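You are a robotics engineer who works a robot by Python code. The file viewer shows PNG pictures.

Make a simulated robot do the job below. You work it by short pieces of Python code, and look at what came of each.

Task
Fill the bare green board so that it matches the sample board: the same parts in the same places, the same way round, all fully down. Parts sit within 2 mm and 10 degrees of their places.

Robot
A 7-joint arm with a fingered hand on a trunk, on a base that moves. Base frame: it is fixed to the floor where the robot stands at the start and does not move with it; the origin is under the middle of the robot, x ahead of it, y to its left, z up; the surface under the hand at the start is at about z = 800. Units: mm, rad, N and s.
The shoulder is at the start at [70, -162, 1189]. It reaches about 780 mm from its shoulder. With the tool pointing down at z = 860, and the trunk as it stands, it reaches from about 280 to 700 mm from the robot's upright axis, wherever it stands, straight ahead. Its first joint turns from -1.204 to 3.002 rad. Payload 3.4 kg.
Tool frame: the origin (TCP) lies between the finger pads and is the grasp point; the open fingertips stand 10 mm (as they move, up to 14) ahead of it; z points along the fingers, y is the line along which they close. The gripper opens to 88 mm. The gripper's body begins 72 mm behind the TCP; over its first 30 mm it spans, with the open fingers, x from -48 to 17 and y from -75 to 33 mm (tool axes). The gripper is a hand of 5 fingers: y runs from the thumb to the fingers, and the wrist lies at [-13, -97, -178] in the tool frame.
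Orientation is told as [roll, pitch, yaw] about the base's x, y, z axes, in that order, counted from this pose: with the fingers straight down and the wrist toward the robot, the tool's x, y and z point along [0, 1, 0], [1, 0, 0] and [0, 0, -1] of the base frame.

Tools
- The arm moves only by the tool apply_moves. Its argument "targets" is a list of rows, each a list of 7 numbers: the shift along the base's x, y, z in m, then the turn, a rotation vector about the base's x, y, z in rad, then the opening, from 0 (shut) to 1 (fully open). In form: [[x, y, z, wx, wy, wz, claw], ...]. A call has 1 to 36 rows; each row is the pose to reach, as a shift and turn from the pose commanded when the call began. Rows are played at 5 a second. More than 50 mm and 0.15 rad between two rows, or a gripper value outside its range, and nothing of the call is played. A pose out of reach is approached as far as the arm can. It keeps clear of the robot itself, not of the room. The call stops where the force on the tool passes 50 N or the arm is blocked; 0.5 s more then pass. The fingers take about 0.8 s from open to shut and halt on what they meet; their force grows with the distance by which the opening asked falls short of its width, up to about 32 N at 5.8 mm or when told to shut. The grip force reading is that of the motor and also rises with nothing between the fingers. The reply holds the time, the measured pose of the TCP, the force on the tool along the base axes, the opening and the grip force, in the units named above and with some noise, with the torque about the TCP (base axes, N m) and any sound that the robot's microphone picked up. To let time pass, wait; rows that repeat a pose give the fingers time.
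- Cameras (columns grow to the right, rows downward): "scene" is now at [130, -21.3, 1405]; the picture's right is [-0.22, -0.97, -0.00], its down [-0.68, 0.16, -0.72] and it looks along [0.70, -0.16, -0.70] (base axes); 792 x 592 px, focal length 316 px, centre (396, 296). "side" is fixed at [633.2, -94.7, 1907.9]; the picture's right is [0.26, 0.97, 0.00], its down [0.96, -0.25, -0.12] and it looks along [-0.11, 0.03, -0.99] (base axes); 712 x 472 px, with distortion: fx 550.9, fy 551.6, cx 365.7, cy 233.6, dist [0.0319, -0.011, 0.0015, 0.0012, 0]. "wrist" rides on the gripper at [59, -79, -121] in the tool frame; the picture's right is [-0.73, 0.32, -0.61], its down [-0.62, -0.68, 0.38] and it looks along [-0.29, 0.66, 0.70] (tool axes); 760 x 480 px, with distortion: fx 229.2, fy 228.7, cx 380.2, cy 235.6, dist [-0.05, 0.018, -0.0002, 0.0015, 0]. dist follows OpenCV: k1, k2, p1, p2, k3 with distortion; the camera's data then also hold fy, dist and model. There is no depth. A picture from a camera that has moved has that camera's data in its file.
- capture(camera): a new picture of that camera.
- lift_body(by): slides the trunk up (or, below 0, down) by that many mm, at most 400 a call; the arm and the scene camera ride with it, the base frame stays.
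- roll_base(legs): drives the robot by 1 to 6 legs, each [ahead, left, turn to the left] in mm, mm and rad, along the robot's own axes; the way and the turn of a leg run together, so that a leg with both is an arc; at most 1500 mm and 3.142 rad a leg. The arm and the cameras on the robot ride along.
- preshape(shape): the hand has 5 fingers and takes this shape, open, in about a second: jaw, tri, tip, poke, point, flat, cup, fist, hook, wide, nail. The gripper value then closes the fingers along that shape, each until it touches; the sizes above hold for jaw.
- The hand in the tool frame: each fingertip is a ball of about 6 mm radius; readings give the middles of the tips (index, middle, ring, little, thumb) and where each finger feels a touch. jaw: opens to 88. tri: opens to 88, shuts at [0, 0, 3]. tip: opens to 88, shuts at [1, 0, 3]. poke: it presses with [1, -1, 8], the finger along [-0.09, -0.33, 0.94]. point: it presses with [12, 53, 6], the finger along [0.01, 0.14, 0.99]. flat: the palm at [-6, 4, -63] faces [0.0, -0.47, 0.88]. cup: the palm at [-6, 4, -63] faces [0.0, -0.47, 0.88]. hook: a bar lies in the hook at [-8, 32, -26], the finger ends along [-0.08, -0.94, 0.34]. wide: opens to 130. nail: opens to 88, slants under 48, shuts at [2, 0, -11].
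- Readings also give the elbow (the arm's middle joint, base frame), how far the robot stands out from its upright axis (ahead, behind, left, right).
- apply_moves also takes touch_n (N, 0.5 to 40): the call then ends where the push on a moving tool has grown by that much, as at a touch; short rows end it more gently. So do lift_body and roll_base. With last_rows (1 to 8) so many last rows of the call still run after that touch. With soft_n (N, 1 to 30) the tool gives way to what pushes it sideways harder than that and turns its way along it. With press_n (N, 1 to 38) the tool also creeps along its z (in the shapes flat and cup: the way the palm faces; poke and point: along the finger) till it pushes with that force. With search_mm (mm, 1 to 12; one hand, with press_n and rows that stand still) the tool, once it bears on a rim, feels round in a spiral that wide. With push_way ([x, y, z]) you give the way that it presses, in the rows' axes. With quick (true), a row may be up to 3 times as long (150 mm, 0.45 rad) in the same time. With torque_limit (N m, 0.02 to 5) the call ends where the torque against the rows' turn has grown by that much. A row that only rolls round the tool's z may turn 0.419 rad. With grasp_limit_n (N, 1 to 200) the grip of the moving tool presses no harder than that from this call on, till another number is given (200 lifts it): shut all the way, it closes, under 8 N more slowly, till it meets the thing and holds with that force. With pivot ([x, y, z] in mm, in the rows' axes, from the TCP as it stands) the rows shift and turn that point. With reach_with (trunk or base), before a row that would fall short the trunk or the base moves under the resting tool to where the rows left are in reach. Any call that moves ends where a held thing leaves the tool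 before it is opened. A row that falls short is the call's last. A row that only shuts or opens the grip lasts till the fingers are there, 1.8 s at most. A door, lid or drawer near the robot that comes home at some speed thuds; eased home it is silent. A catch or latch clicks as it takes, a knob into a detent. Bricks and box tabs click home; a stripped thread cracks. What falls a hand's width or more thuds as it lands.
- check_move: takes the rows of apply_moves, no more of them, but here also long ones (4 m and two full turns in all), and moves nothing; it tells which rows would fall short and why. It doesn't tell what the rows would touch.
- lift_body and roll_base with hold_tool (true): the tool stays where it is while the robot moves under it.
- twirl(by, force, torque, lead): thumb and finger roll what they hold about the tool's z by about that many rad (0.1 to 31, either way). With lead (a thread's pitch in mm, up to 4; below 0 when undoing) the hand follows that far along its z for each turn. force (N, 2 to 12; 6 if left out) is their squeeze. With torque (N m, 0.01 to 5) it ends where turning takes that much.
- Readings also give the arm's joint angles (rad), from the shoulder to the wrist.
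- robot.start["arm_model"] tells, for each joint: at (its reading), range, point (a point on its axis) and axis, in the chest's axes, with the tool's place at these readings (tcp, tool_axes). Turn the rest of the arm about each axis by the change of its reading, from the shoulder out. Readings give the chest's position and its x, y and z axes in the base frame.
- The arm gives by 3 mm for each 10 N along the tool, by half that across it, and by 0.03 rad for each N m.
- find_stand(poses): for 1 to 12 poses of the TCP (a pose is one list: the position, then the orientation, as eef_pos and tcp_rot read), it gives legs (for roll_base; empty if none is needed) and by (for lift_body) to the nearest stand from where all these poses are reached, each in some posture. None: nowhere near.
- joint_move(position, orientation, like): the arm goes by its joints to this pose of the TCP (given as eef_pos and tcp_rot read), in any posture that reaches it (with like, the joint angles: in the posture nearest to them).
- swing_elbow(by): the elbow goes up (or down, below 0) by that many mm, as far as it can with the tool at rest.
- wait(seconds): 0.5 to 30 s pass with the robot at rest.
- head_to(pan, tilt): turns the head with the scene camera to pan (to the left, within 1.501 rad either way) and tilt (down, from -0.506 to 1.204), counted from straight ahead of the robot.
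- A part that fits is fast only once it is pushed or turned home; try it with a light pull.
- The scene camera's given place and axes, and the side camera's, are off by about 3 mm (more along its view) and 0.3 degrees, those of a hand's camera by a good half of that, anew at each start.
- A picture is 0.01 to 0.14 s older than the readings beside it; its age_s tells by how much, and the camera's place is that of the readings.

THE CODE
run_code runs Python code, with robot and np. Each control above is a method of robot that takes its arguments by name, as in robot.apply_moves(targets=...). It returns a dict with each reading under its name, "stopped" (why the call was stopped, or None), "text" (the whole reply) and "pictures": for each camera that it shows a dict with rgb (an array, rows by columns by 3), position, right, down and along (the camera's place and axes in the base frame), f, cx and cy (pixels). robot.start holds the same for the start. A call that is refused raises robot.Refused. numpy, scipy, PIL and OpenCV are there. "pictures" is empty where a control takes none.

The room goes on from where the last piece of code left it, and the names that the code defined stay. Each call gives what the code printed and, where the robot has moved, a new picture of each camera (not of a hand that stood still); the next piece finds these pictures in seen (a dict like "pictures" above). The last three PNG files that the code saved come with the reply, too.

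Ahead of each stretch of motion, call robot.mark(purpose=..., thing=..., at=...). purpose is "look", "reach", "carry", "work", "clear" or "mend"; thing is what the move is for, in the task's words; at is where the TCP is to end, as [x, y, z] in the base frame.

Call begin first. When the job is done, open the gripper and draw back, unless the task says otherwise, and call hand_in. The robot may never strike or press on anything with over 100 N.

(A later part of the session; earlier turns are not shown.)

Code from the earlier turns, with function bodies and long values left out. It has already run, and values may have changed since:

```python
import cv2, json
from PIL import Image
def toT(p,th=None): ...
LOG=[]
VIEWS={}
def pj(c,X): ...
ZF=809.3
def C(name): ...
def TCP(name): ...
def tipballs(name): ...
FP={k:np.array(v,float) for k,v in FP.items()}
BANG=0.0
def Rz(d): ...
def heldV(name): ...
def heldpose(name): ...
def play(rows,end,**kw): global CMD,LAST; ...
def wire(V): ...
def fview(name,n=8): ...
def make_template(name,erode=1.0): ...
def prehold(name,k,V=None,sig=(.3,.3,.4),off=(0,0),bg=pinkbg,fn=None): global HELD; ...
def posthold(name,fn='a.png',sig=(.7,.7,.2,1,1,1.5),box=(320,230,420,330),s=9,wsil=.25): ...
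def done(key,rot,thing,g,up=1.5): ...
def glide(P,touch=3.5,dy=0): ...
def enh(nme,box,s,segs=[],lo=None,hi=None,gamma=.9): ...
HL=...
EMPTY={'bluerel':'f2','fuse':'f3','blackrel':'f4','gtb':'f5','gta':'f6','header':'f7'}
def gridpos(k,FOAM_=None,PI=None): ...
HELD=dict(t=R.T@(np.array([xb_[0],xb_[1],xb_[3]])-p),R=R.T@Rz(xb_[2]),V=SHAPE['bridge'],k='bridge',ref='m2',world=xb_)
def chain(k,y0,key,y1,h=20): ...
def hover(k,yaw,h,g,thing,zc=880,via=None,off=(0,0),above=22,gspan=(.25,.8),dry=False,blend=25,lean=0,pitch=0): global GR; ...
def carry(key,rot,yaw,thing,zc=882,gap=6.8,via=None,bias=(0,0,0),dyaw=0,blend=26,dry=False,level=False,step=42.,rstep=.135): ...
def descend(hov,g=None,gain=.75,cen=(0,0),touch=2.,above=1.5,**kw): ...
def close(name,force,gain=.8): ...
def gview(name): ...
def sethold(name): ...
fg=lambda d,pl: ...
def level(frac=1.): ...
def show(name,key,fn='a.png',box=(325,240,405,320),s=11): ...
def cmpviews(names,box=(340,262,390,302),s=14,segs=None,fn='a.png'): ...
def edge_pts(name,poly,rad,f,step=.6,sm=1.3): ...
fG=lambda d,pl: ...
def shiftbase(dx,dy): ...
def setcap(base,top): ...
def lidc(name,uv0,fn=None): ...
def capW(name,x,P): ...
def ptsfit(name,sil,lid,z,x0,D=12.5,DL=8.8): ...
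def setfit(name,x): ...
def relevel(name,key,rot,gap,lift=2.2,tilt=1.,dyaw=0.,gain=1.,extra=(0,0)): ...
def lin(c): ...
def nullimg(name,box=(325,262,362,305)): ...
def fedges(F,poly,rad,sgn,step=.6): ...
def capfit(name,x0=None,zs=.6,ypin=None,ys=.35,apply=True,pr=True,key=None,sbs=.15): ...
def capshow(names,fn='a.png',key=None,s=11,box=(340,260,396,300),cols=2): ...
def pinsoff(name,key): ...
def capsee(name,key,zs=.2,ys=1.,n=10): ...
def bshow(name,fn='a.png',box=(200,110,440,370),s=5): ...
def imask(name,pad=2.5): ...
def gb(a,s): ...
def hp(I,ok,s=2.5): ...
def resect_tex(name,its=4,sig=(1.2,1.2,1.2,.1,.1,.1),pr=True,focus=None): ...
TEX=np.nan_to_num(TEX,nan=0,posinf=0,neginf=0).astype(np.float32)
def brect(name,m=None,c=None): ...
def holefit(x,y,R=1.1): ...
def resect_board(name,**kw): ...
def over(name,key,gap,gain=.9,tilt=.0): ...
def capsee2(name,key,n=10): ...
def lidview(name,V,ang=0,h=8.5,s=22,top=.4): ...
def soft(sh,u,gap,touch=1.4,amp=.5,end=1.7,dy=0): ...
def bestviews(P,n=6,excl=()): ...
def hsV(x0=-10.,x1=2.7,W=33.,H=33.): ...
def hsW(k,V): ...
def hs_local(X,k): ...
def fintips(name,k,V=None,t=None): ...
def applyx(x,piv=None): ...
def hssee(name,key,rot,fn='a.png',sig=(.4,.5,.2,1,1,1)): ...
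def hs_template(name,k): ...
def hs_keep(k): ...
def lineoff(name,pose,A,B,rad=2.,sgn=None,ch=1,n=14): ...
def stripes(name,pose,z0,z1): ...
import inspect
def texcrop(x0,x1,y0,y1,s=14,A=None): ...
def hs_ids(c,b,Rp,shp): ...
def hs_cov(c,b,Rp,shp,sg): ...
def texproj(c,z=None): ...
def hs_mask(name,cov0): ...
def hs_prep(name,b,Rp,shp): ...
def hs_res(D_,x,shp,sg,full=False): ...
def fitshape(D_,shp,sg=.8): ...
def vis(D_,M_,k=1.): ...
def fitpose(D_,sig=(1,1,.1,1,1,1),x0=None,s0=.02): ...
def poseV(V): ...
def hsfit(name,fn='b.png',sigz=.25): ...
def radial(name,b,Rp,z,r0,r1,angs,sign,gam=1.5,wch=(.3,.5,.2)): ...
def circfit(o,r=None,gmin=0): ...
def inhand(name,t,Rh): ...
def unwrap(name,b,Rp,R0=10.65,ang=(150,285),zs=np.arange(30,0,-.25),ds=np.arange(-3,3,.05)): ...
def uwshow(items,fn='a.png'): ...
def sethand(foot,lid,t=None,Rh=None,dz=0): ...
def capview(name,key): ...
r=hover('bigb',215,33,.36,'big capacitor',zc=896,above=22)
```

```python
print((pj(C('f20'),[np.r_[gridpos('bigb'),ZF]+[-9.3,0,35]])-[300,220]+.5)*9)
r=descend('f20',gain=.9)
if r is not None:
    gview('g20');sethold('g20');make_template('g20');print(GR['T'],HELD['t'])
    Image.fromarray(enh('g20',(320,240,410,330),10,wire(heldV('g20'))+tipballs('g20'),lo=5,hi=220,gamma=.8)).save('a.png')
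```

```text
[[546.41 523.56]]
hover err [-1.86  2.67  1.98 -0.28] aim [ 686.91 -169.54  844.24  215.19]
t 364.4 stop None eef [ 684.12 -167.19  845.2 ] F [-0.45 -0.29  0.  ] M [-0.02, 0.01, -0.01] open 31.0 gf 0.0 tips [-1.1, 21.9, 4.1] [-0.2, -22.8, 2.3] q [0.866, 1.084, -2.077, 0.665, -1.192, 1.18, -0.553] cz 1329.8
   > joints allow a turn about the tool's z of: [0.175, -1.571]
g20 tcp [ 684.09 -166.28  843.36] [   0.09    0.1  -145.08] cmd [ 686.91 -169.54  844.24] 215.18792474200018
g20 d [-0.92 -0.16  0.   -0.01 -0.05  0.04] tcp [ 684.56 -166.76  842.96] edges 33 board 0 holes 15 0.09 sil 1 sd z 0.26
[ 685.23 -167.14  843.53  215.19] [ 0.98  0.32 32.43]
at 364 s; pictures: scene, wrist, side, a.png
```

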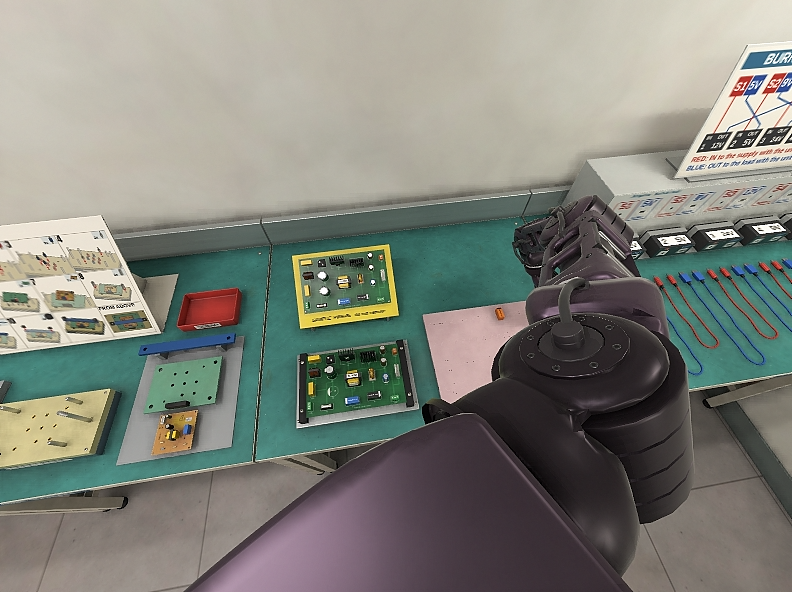

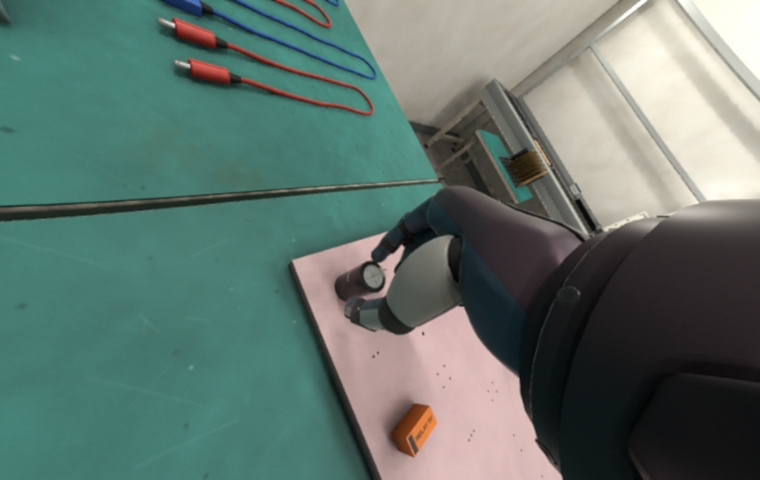

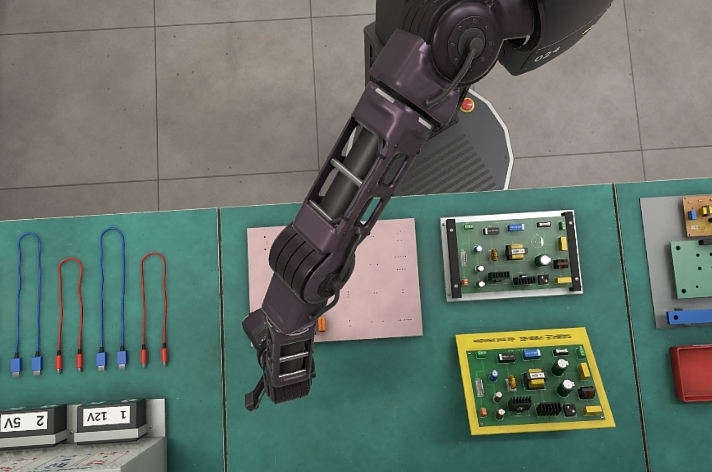

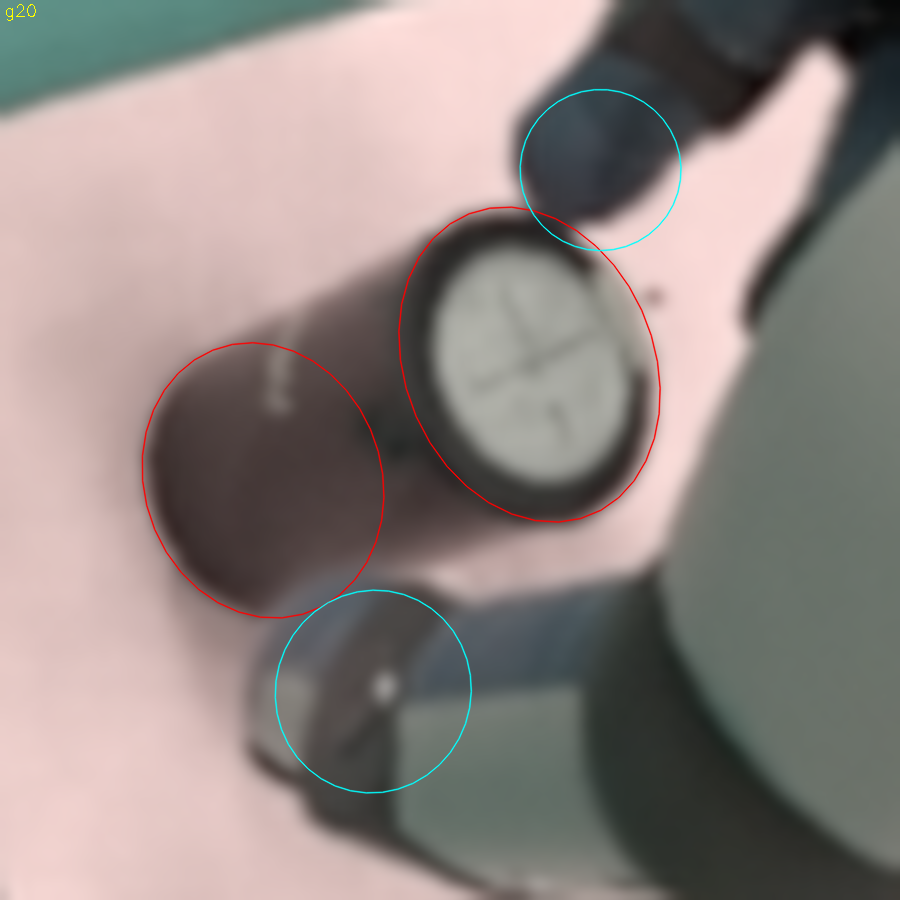

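```python
r=close('g20',7,gain=.6)
fview('h20');posthold('h20',fn=None)
x=HELD['world']
def tr(n):p,R=TCP(n);return R.T@(np.array([x[0],x[1],ZF])-p),R.T@Rz(x[2])
(t_f,R_f),(t_g,R_g),(t_h,R_h)=tr('f20'),tr('g20'),tr('h20');print(t_h)
LIDANG=np.arange(215,506,10);ROTC=-90
for n,(t,Rh) in(('f20',(t_f,R_f)),('g20',(t_g,R_g)),('h20',(t_h,R_h))):
    b,Rp=inhand(n,t,Rh);xx,e,o=circfit(radial(n,b,Rp,35.1,5.5,10.2,LIDANG,-1));print(n,'lid',xx,e.std().round(2),len(e))
    xx,e,o=circfit(radial(n,b,Rp,0,8.3,13,np.arange(135,290,7)+125,1),10.5);print('  foot',xx[:2],e.std().round(2))
Image.fromarray(enh('h20',(320,240,410,330),10,wire(heldV('h20'))+tipballs('h20'),lo=5,hi=220,gamma=.8)).save('a.png')
```

```text
last bit [ 0.4  -0.23  0.34]
t 365.9 stop None eef [ 685.3  -168.48  843.  ] F [-0.98 -0.2   0.3 ] M [-0.01, 0.0, 0.0] open 14.8 gf 6.7 tips [1.0, 13.2, 3.9] [0.5, -16.8, 3.7] q [0.864, 1.08, -2.075, 0.653, -1.19, 1.183, -0.562] cz 1329.8
   > touch: [[0.3, 9.9, 4.2], -, -, -, [0.9, -12.6, 2.5]]
   > joints allow a turn about the tool's z of: [0.175, -1.571]
h20 tcp [ 685.19 -167.45  842.7 ] [   0.14    0.04 -145.2 ] cmd [ 687.31 -169.77  844.58] 215.18792474200018
h20 d [-0.18 -0.66 -0.73 -0.01 -0.03  0.11] tcp [ 685.59 -167.98  843.45] edges 33 board 0 holes 16 0.07 sil 1 sd z 0.25
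h20 track [ 0.02 -1.17  0.07 -1.33 -0.66  1.68] sd [0.06 0.09 0.15 0.11 0.11 0.27] res 0.031 base shift [-0.33 -0.54  0.04]
in tool [-0.94 -0.1  32.96]
[-0.61  0.44 32.92]
f20 lid [-0.06  0.13  7.73] 0.05 30
  foot [ 0.   -0.12] 0.16
g20 lid [0.12 0.15 7.64] 0.06 30
  foot [ 0.04 -0.  ] 0.14
h20 lid [1.24 0.75 7.74] 0.11 30
  foot [0.36 0.43] 0.18
at 366 s; pictures: scene, wrist, side, a.png
```

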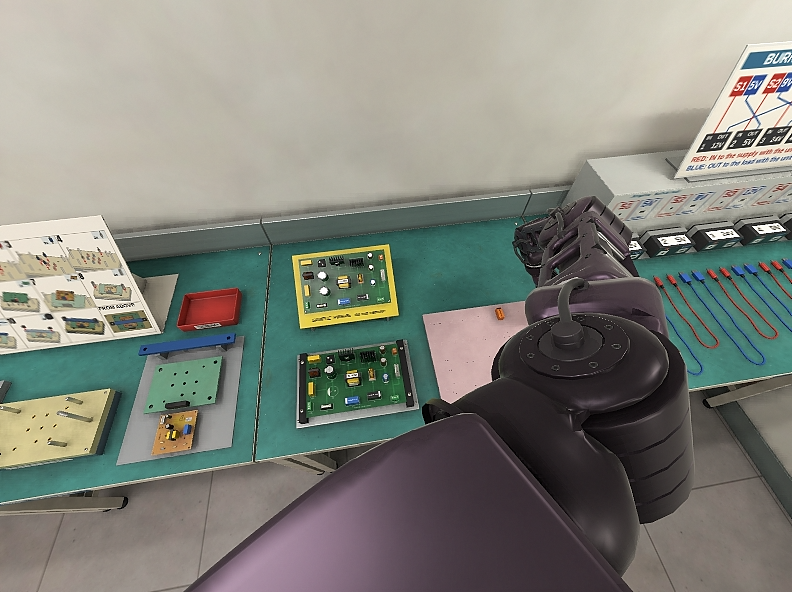

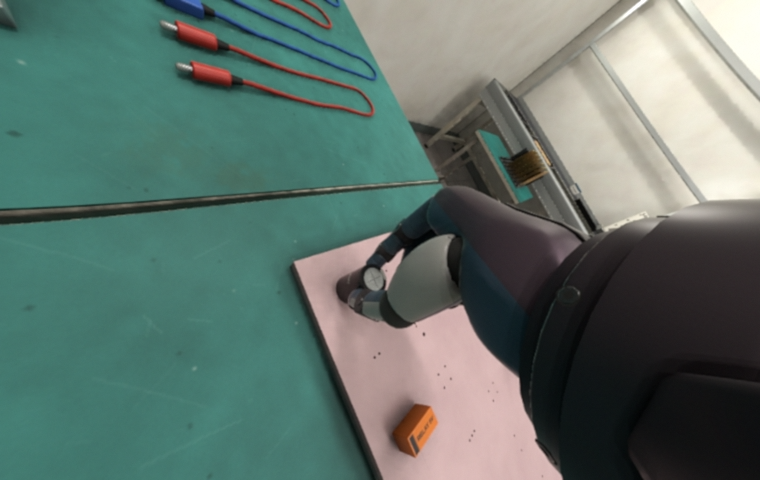

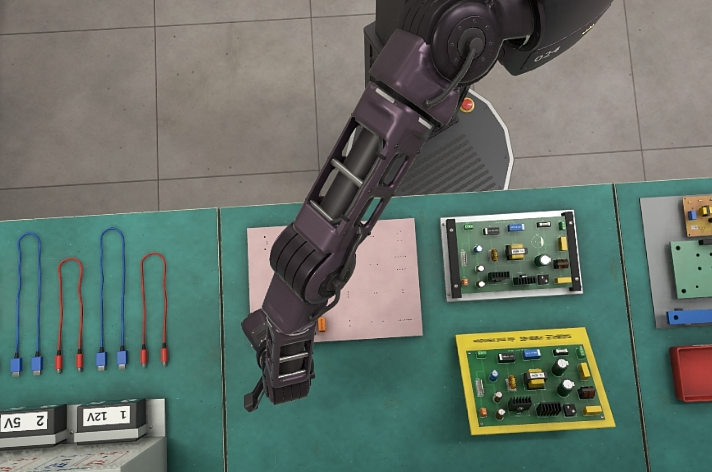

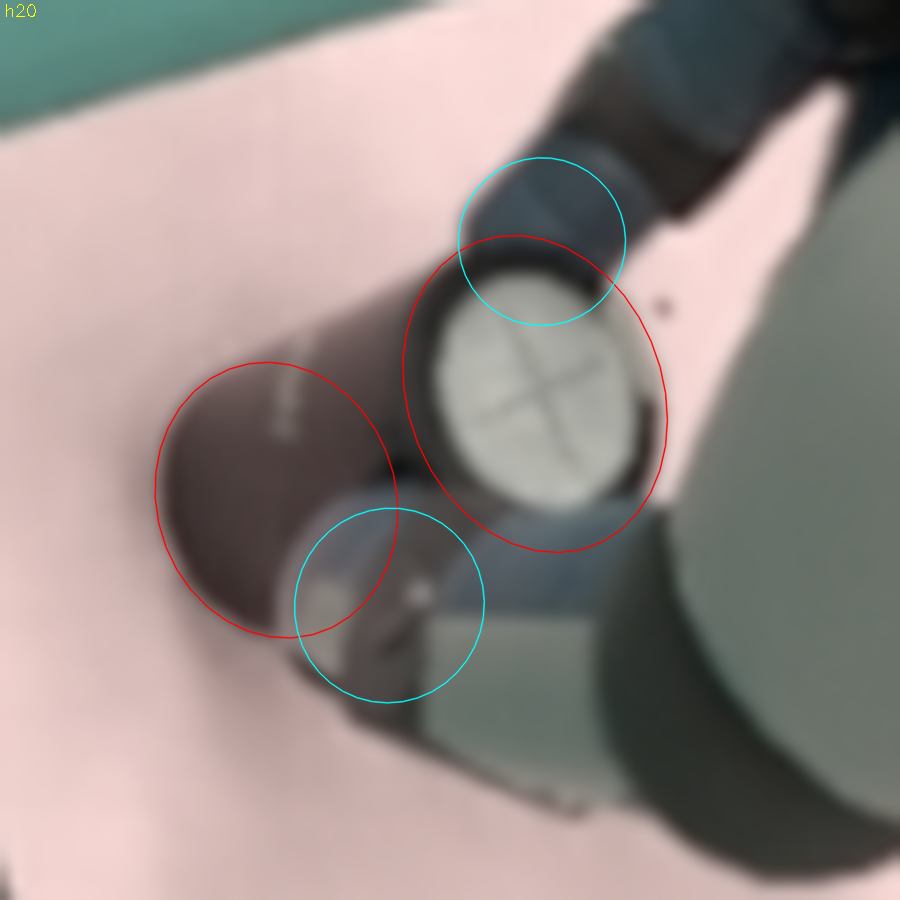

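```python
LID0=np.array([.03,.14,7.7]);sethand(np.array([.7,.5]),(1.2,.6))
r=carry('BB',-90,125,'big capacitor',gap=7.5,zc=907,bias=(2.5,-2,.3))
if r is not None:
    capview('b96','BB')
    _uw=unwrap
    def unwrap(name,b,Rp,**k):return _uw(name,b,Rp@Rz(125),**k)
    uwshow([('g20',*inhand('g20',t_g,R_g)),('h20',*inhand('h20',t_h,R_h)),('b96',*inhand('b96',t_h,R_h))],'b.png')
```

```text
21 every row is in reach lean [-0.88 -0.15 -0.  ]
t 371.0 stop None eef [545.46 373.11 864.2 ] F [ 0.18  0.14 -0.3 ] M [-0.02, -0.02, -0.02] open 14.8 gf 6.9 tips [-0.1, 12.5, 3.5] [0.5, -16.8, 3.7] q [1.223, 0.635, -2.154, 1.738, -1.492, 0.335, 2.332] cz 1325.0
   > touch: [[0.1, 10.0, 4.1], -, -, -, [1.1, -11.5, 3.3]]
   > joints allow a turn about the tool's z of: [0.0, -3.84]
b96 tcp [545.76 372.77 865.13] [  0.76   0.65 124.88] cmd [548.55 370.77 864.94] 124.84538666896435
b96 tex d [ 0.4   0.43  0.06 -0.03 -0.05 -0.02] n 6582 last step 0.0 tcp [546.28 373.11 865.26]
lid in hand [ 1.36  1.08 -0.05] 0.47
pins (array([-0.04,  0.32]), np.float64(8.107175961877601)) rot [-0.04  0.43  0.01] arm err [-2.26  2.34  0.31  0.02]
at 371 s; pictures: scene, wrist, side, a.png, b.png
```

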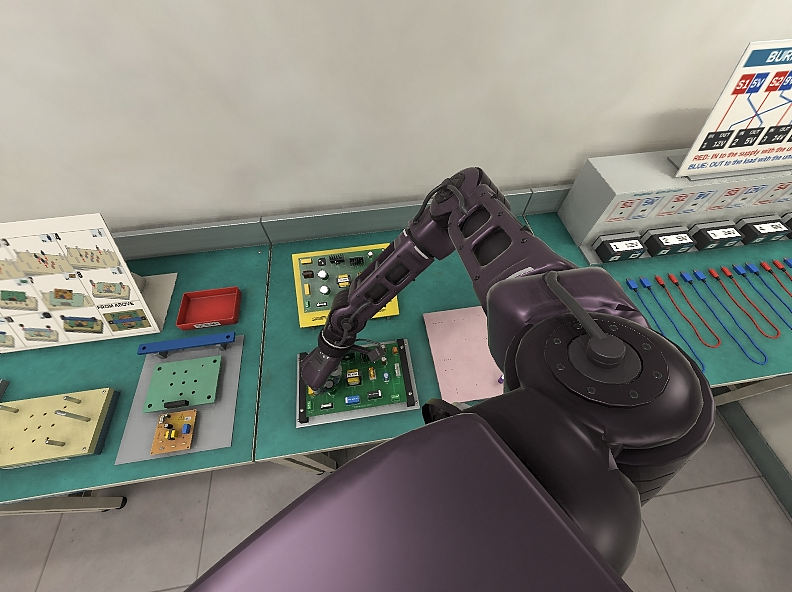

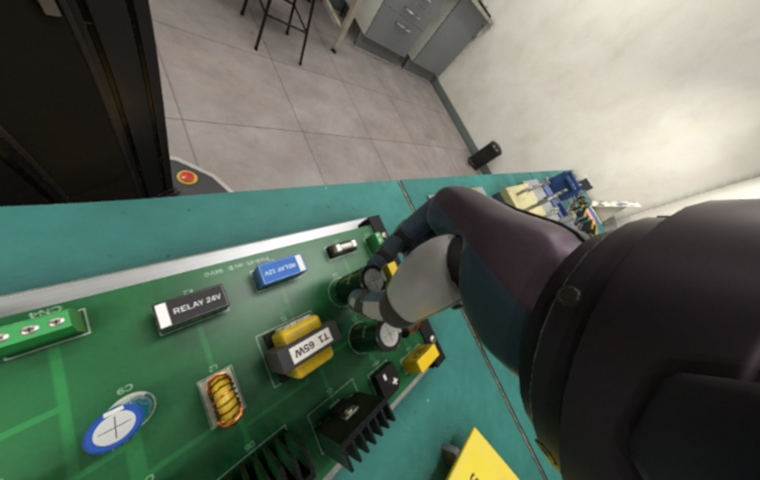

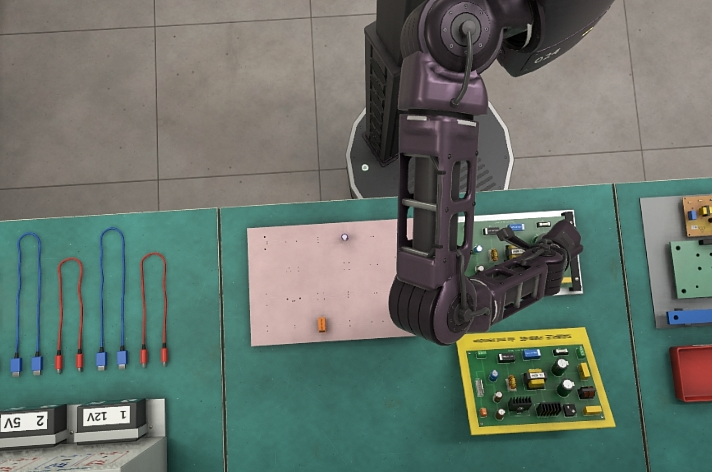

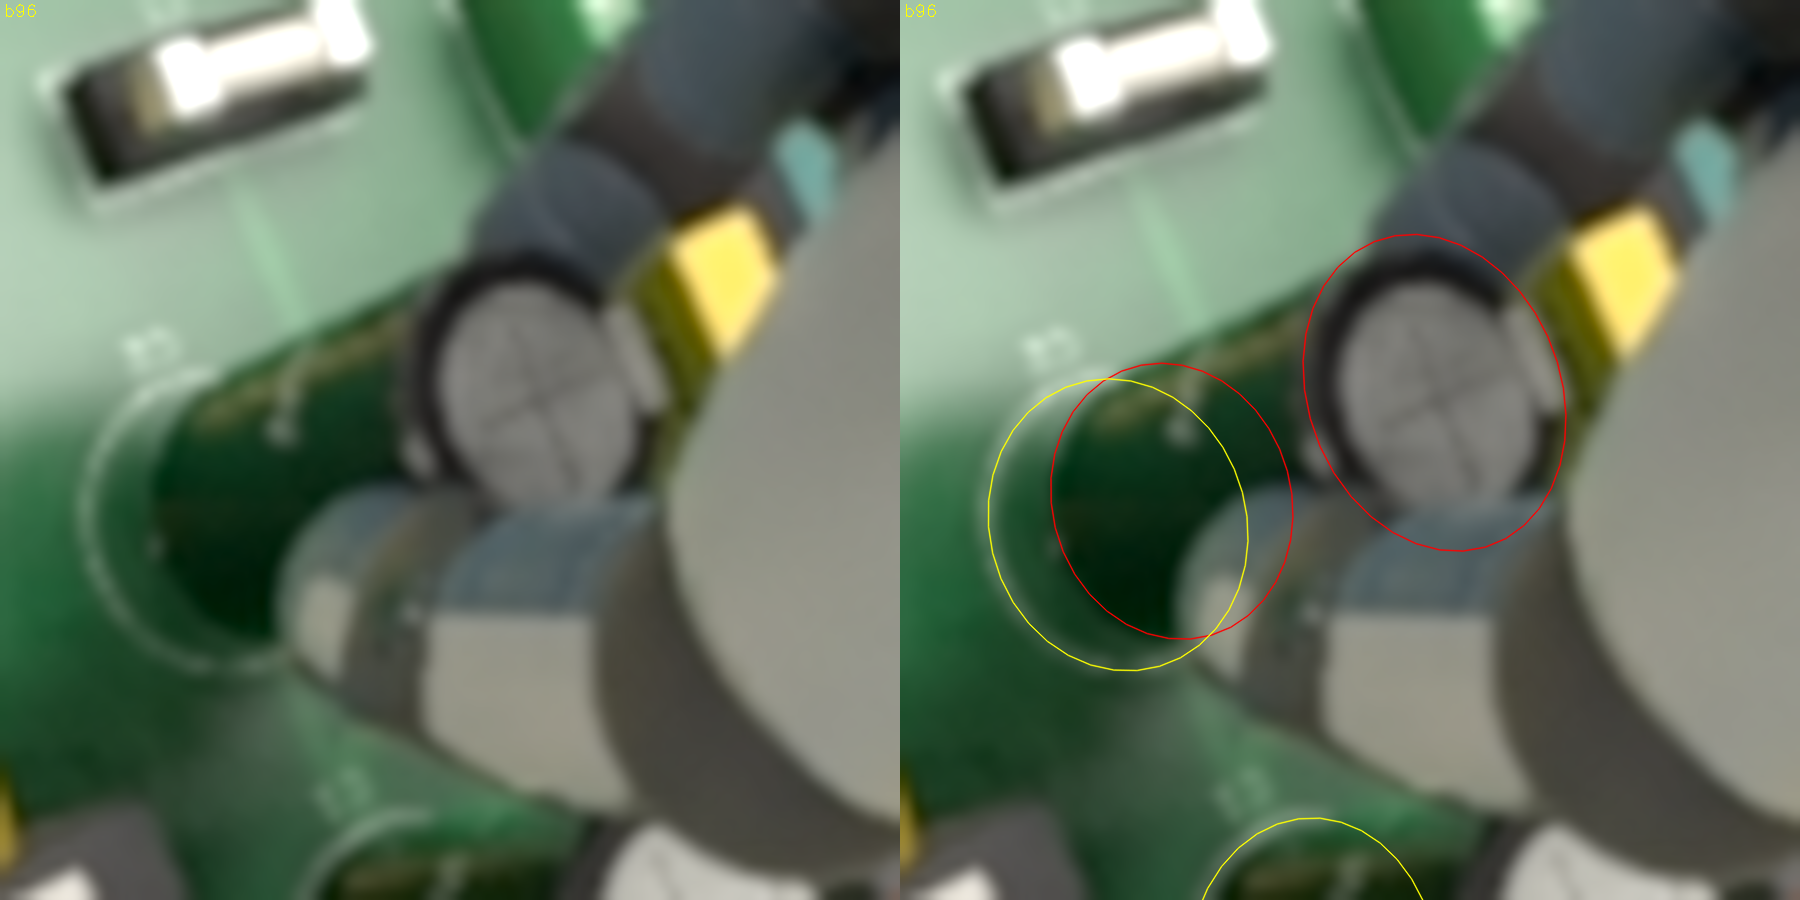

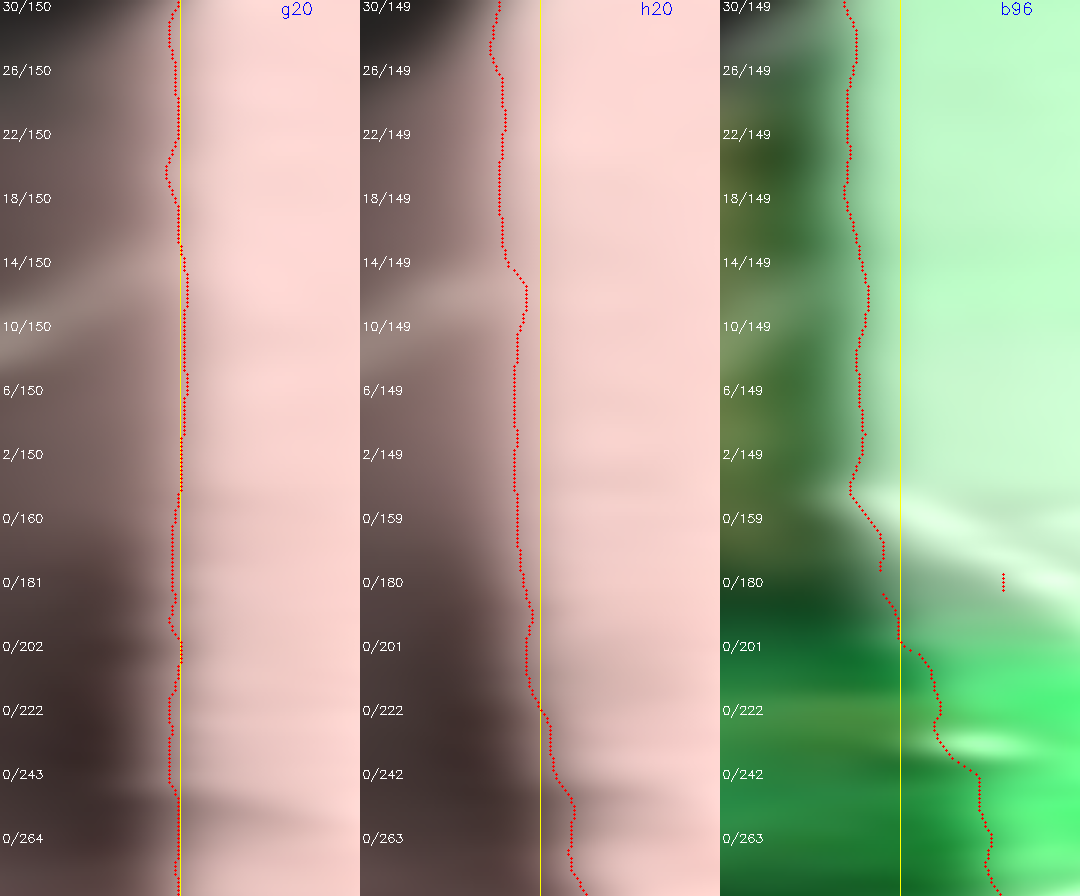

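```python
sethand(np.array([1.17,.92]),(1.36,1.05));print(pinsoff('b96','BB'))
d0=VIEWS['b96']['d'].copy();resect_tex('b96',focus=FP['BB'][:2]);print(pinsoff('b96','BB'))
I_,ok,res=brect('b96',np.zeros_like(imask('b96')));Hh=hp(I_,ok)
ims=[]
for A in(TEX,Hh):
    im,f=texcrop(528,602,354,392,14,A)
    for key in('BA','BB'):
        for h in((0,5),(0,-5)):
            p=FP[key][:2]+(Rz(BANG)@[*h,0])[:2];cv2.circle(im,f(p),20*16,(255,0,0),1,cv2.LINE_AA,4)
        cv2.circle(im,f(FP[key][:2]),int(11.6*14*16),(255,255,0),1,cv2.LINE_AA,4)
    ims.append(im)
Image.fromarray(np.hstack(ims)).save('a.png')
```

```text
(array([ 0.38, -0.18]), np.float64(8.112261210713996))
b96 tex d [ 0.47  0.35  0.06 -0.   -0.03 -0.03] n 6617 last step 0.0 tcp [546.29 373.12 865.28]
(array([ 0.39, -0.19]), np.float64(8.133453499413804))
at 371 s; pictures: a.png
```

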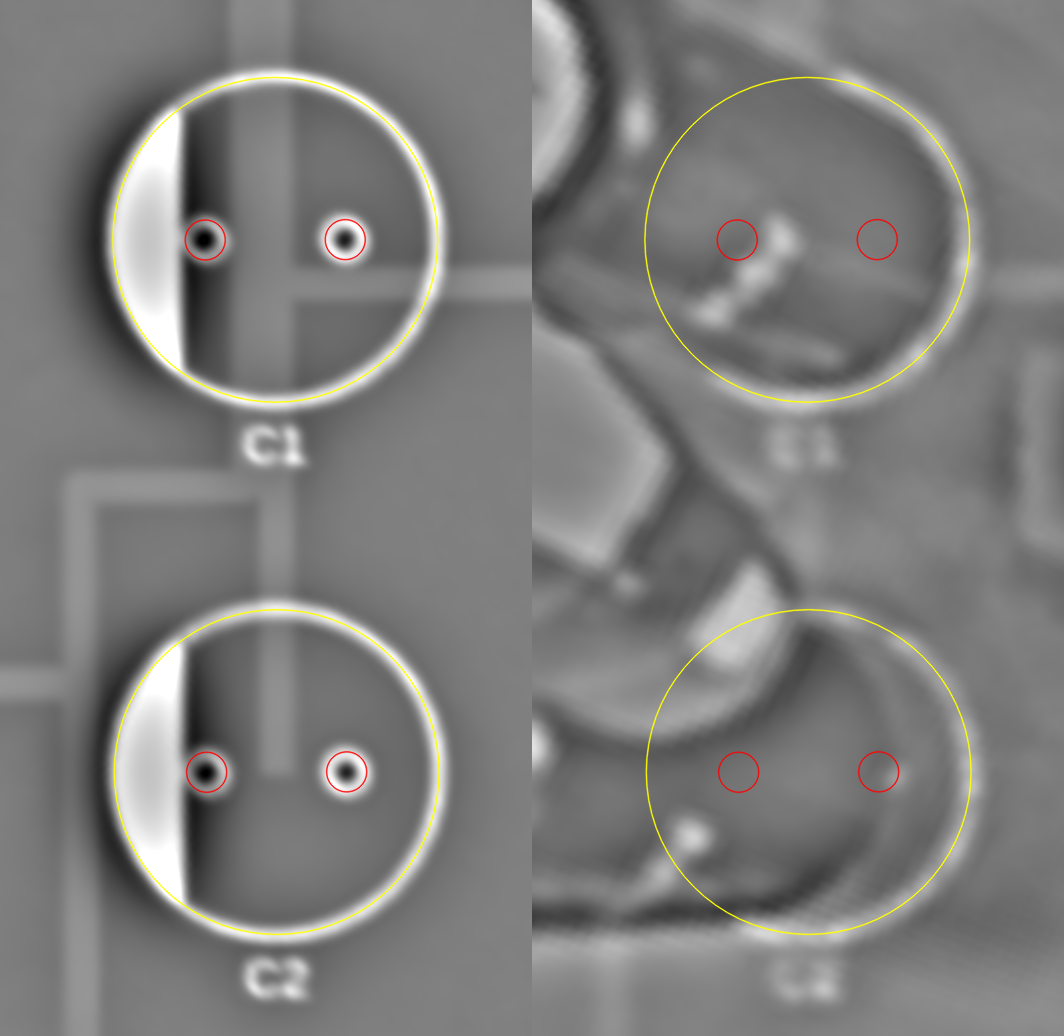

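```python
r=glide([[-.2,.1,-1.2],[-.3,.15,-2.3],[-.3,.15,-3.1]],2.0)
LIDANG=np.r_[np.arange(215,361,10),np.arange(75,146,10)]
capview('b97','BB');uwshow([('b96',*heldpose('b96')),('b97',*heldpose('b97'))],'b.png')
```

```text
t 371.9 stop None eef [546.19 373.57 862.  ] F [-0.82  0.04  0.2 ] M [-0.04, -0.01, -0.02] open 14.8 gf 7.0 tips [-0.1, 12.5, 3.5] [0.5, -16.8, 3.7] q [1.211, 0.63, -2.149, 1.724, -1.482, 0.333, 2.314] cz 1325.0
   > touch: [[-0.3, 9.2, 4.1], -, -, -, [1.1, -11.3, 2.5]]
   > joints allow a turn about the tool's z of: [0.0, -3.84]
b97 tcp [546.02 374.42 860.35] [  0.74   0.66 125.06] cmd [548.25 370.92 861.84] 124.84538666896435
b97 tex d [ 0.15 -0.44 -1.34  0.09 -0.07 -0.07] n 6472 last step 0.0 tcp [546.15 373.72 861.58]
lid in hand [ 1.38  1.11 -0.03] 0.51
pins (array([0.3 , 0.41]), np.float64(4.439253142636403)) rot [-0.58  0.4   0.08] arm err [-2.1   2.8  -0.26  0.08]
at 372 s; pictures: scene, wrist, side, a.png, b.png
```

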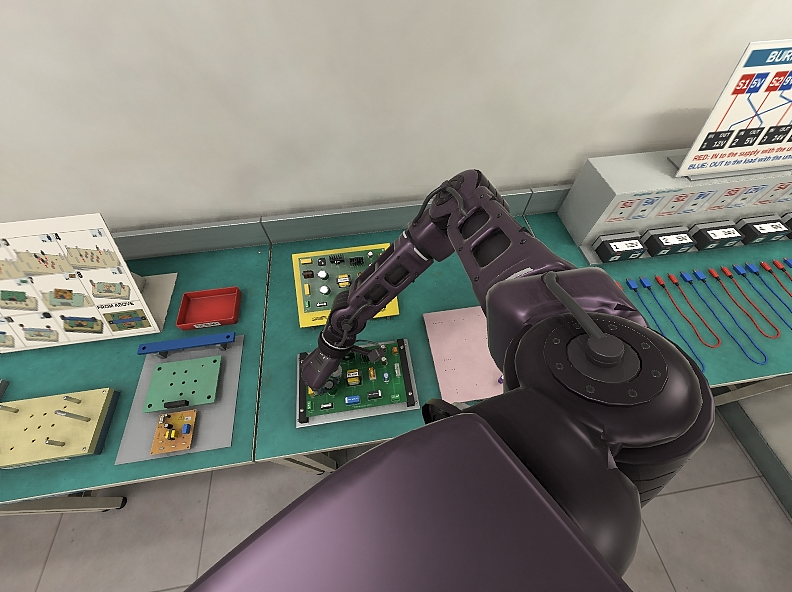

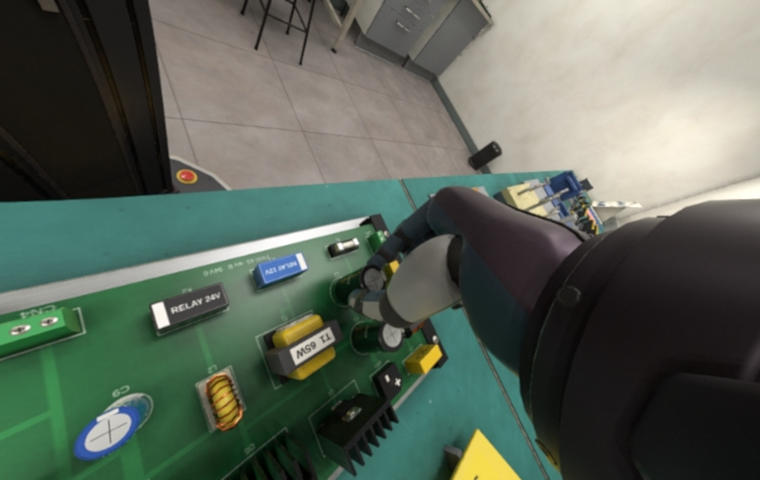

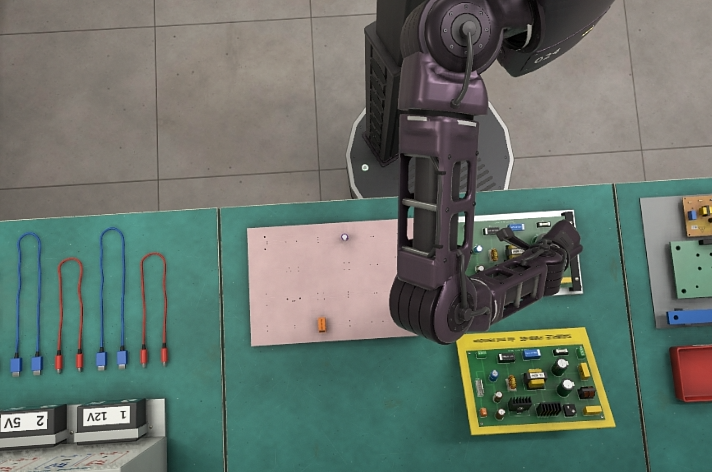

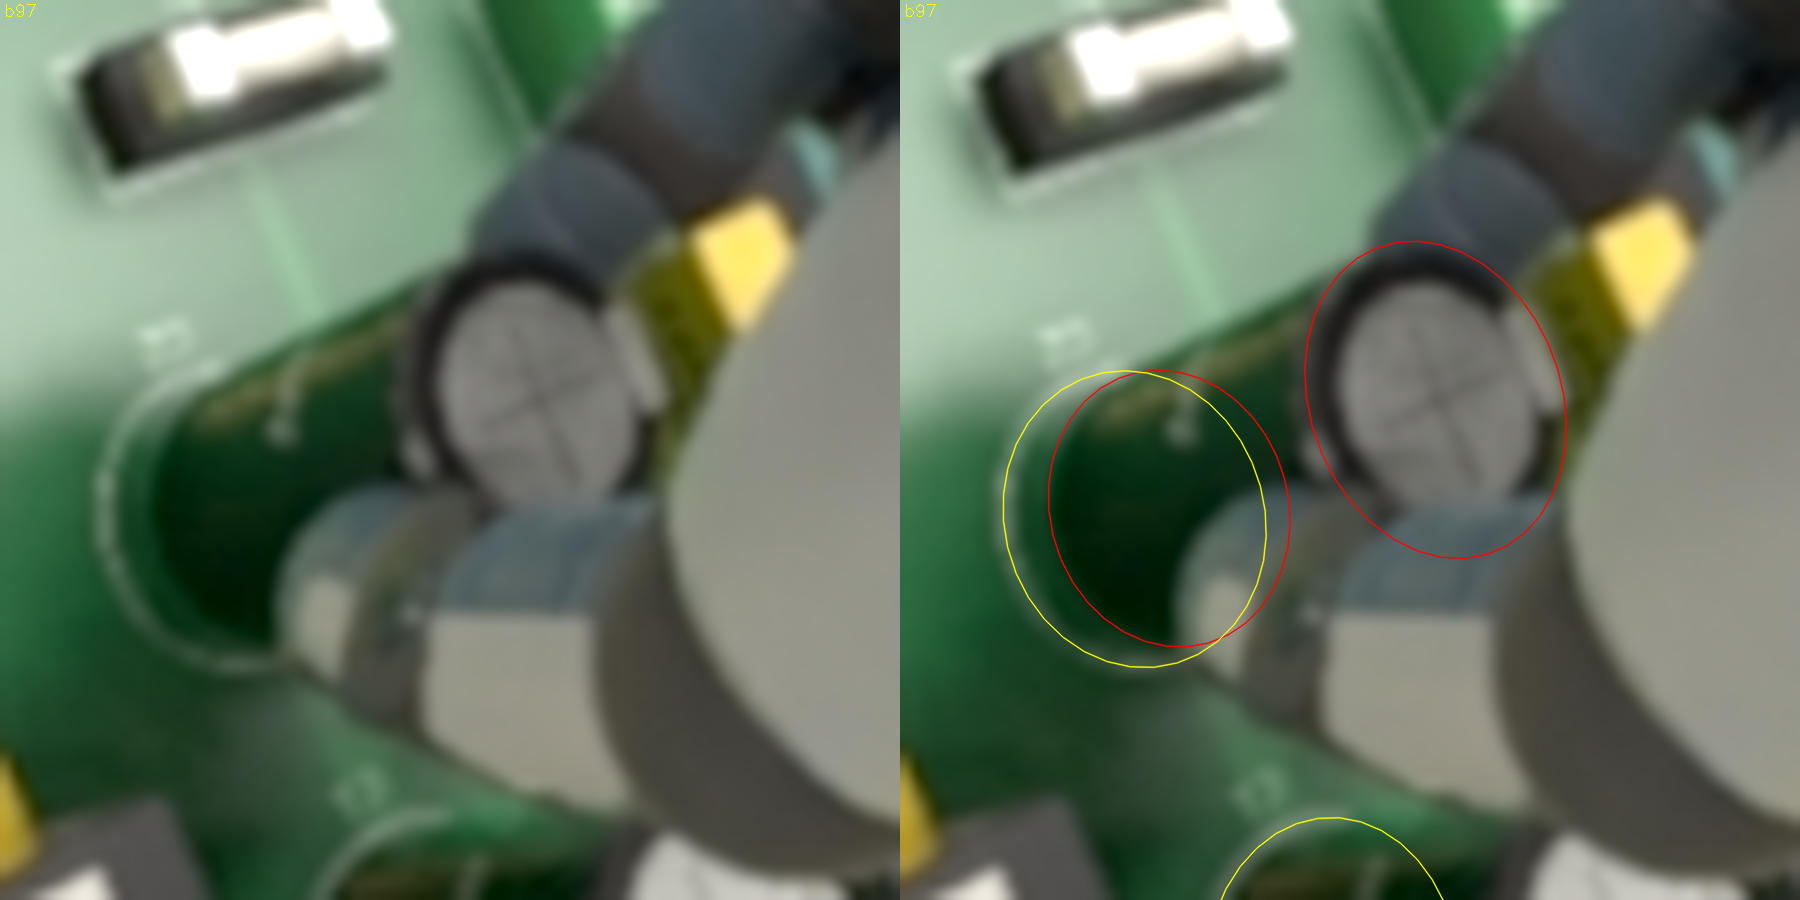

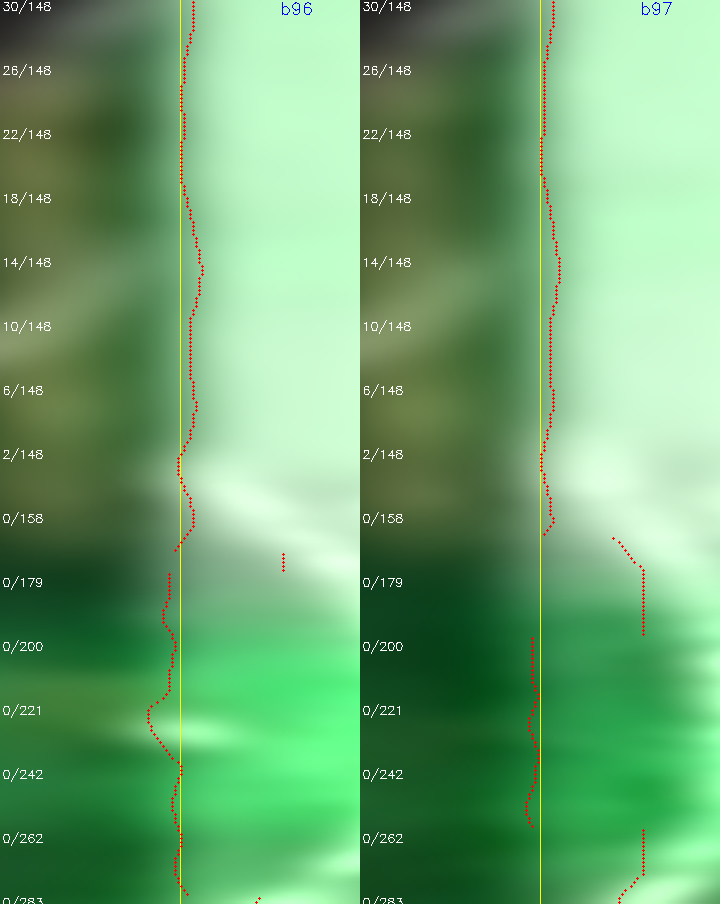

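```python
r=glide([[-.15,-.3,-.05],[-.25,-.42,-.45],[-.3,-.55,-.85],[-.38,-.7,-1.3],[-.4,-.72,-1.9],[-.35,-.6,-2.7],[-.3,-.5,-3.6],[-.3,-.5,-4.5],[-.3,-.5,-5.4],[-.3,-.5,-6.3]],2.0)
capview('b98','BB')
```

```text
t 374.6 stop stopped in row 10: the force on the tool changed by as much as was asked; the commanded pose now lies on the row's line, as far along as the tool got eef [544.52 371.7  857.6 ] F [1.04 1.43 0.2 ] M [0.03, -0.01, -0.04] open 15.0 gf 7.3 tips [0.9, 13.3, 3.6] [0.3, -16.2, 1.3] q [1.199, 0.63, -2.149, 1.716, -1.484, 0.328, 2.307] cz 1325.0
   > touch: [[1.4, 9.9, 4.0], -, -, -, [0.5, -12.3, 2.3]]
   > joints allow a turn about the tool's z of: [0.0, -3.84]
   > heard: snap
   > stopped in row 10: the force on the tool changed by as much as was asked; the commanded pose now lies on the row's line, as far along as the tool got
b98 tcp [545.29 373.   856.99] [  0.72   0.57 124.91] cmd [547.95 370.42 857.54] 124.84538666896435
b98 tex d [-0.26  0.16 -0.51  0.03  0.   -0.  ] n 6235 last step 0.0 tcp [545.47 372.4  857.11]
lid in hand [0.76 0.97 0.09] 0.15
pins (array([-0.4 , -0.88]), np.float64(-0.038537505284011786)) rot [-0.52  0.44  0.04] arm err [-2.47  1.98 -0.15  0.04]
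at 375 s; pictures: scene, wrist, side, a.png
```

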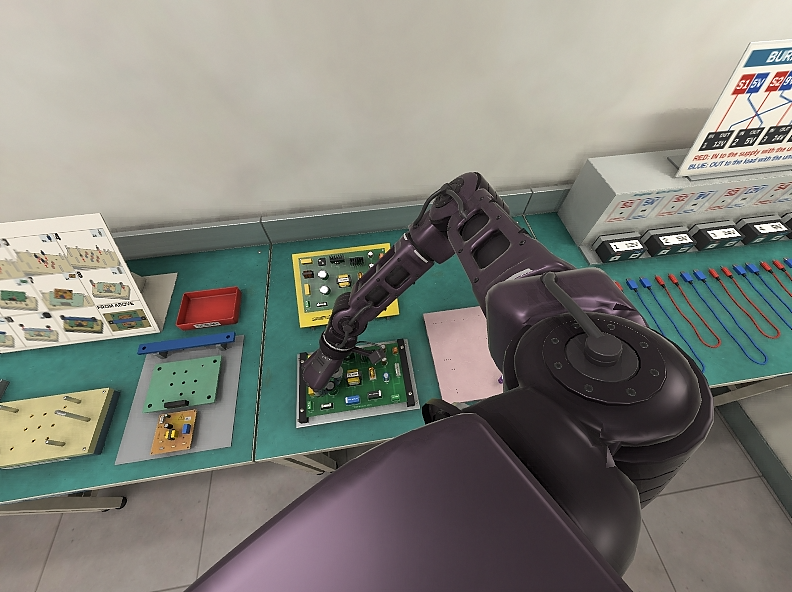

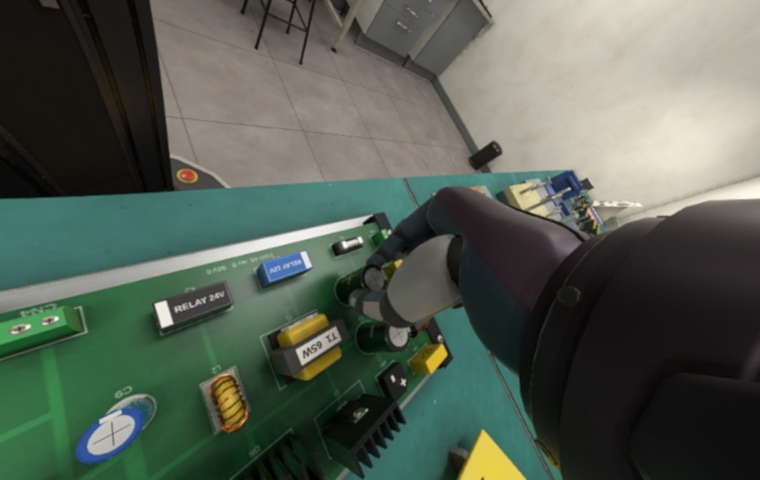

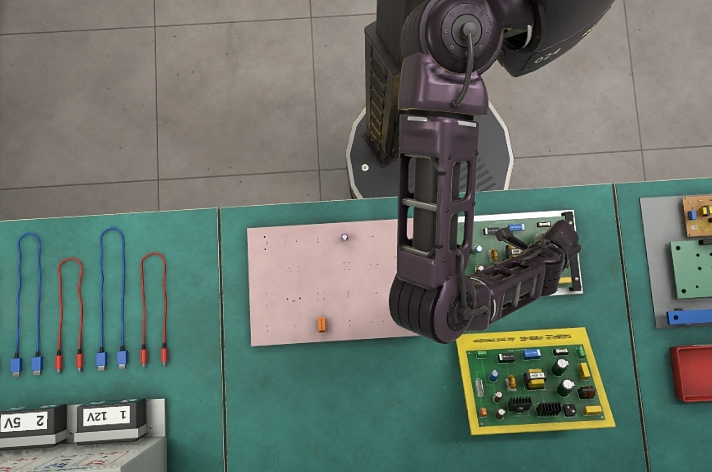

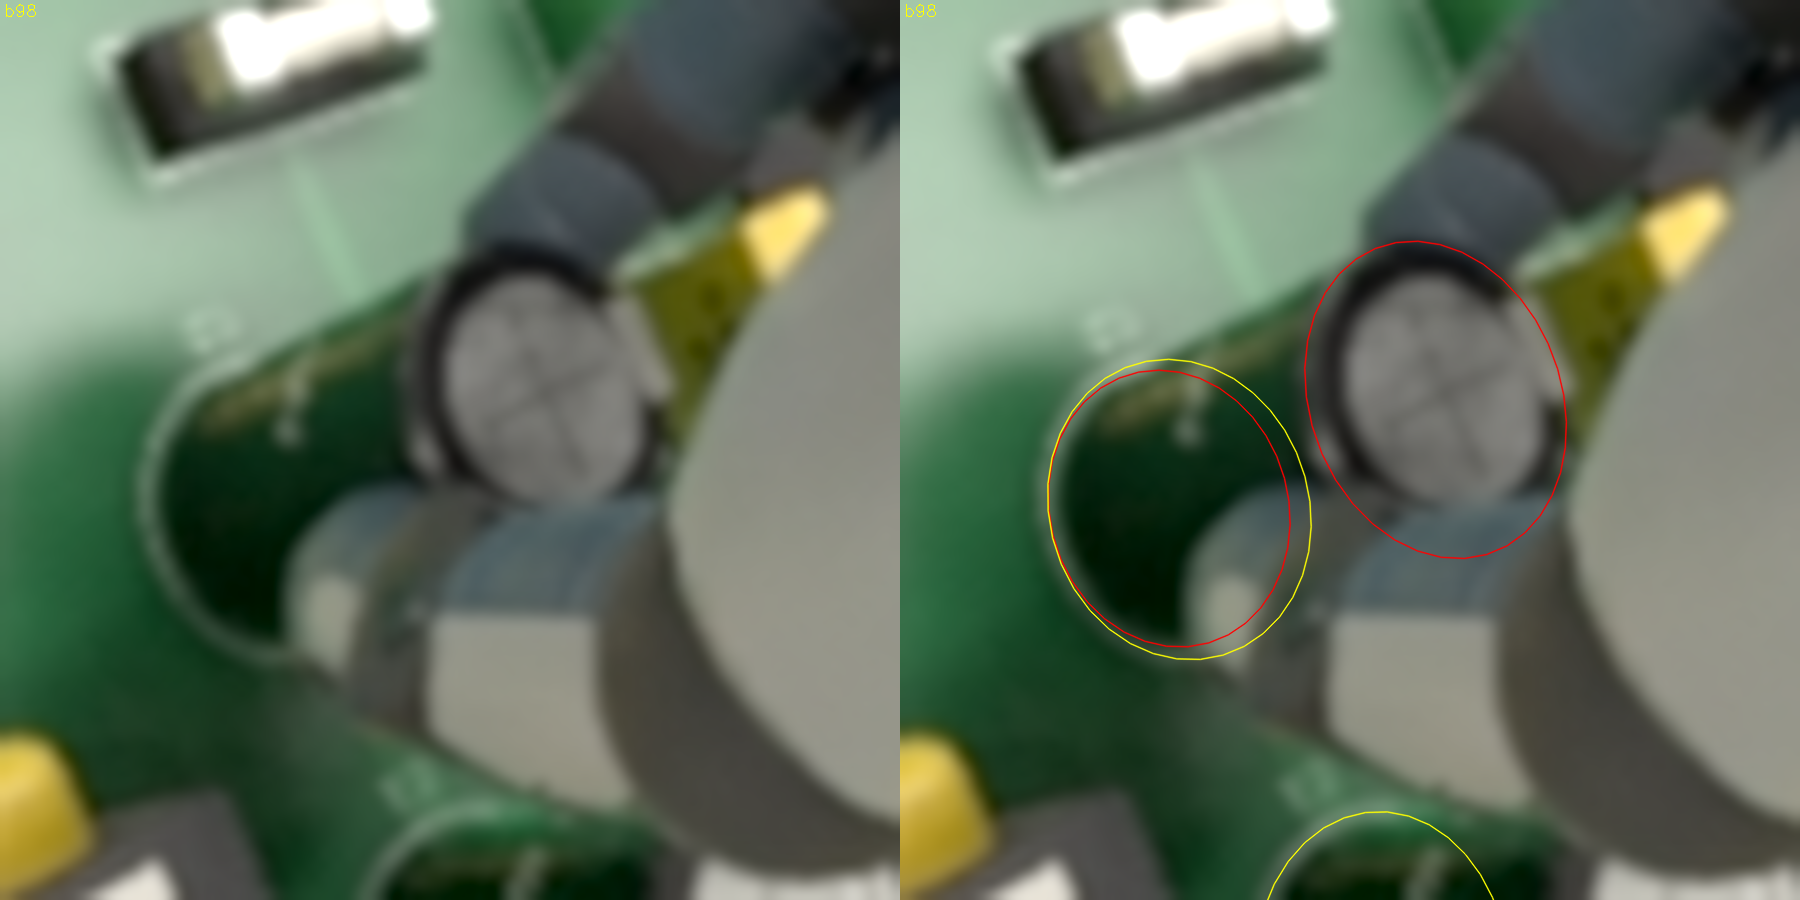

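```python
print(type(LOG),len(LOG));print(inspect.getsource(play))
e=LOG[-1];print(type(e), e.keys() if hasattr(e,'keys') else e)
for i,e in enumerate(LOG):
    t=e['text'] if isinstance(e,dict) and 'text' in e else str(e)
    if 'heard' in t:print(i,[l for l in t.split('\n') if 'heard' in l or 'time_s' in l or 'eef_pos' in l or 'ft_force' in l], toT(np.array(e['eef_pos'])) if isinstance(e,dict) else '')
```

```text
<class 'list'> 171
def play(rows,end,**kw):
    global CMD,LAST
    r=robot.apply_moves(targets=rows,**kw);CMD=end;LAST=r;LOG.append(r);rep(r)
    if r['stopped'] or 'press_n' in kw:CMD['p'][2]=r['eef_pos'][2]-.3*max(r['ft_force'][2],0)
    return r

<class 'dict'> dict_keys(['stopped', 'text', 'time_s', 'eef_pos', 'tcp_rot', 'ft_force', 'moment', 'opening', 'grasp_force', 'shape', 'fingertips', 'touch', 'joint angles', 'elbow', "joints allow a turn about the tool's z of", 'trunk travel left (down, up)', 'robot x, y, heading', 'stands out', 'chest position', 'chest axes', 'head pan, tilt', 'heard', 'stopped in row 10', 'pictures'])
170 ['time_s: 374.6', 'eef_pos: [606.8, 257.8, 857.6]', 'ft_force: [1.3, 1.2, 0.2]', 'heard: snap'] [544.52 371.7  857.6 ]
at 375 s; pictures: none, as the robot has not moved
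```

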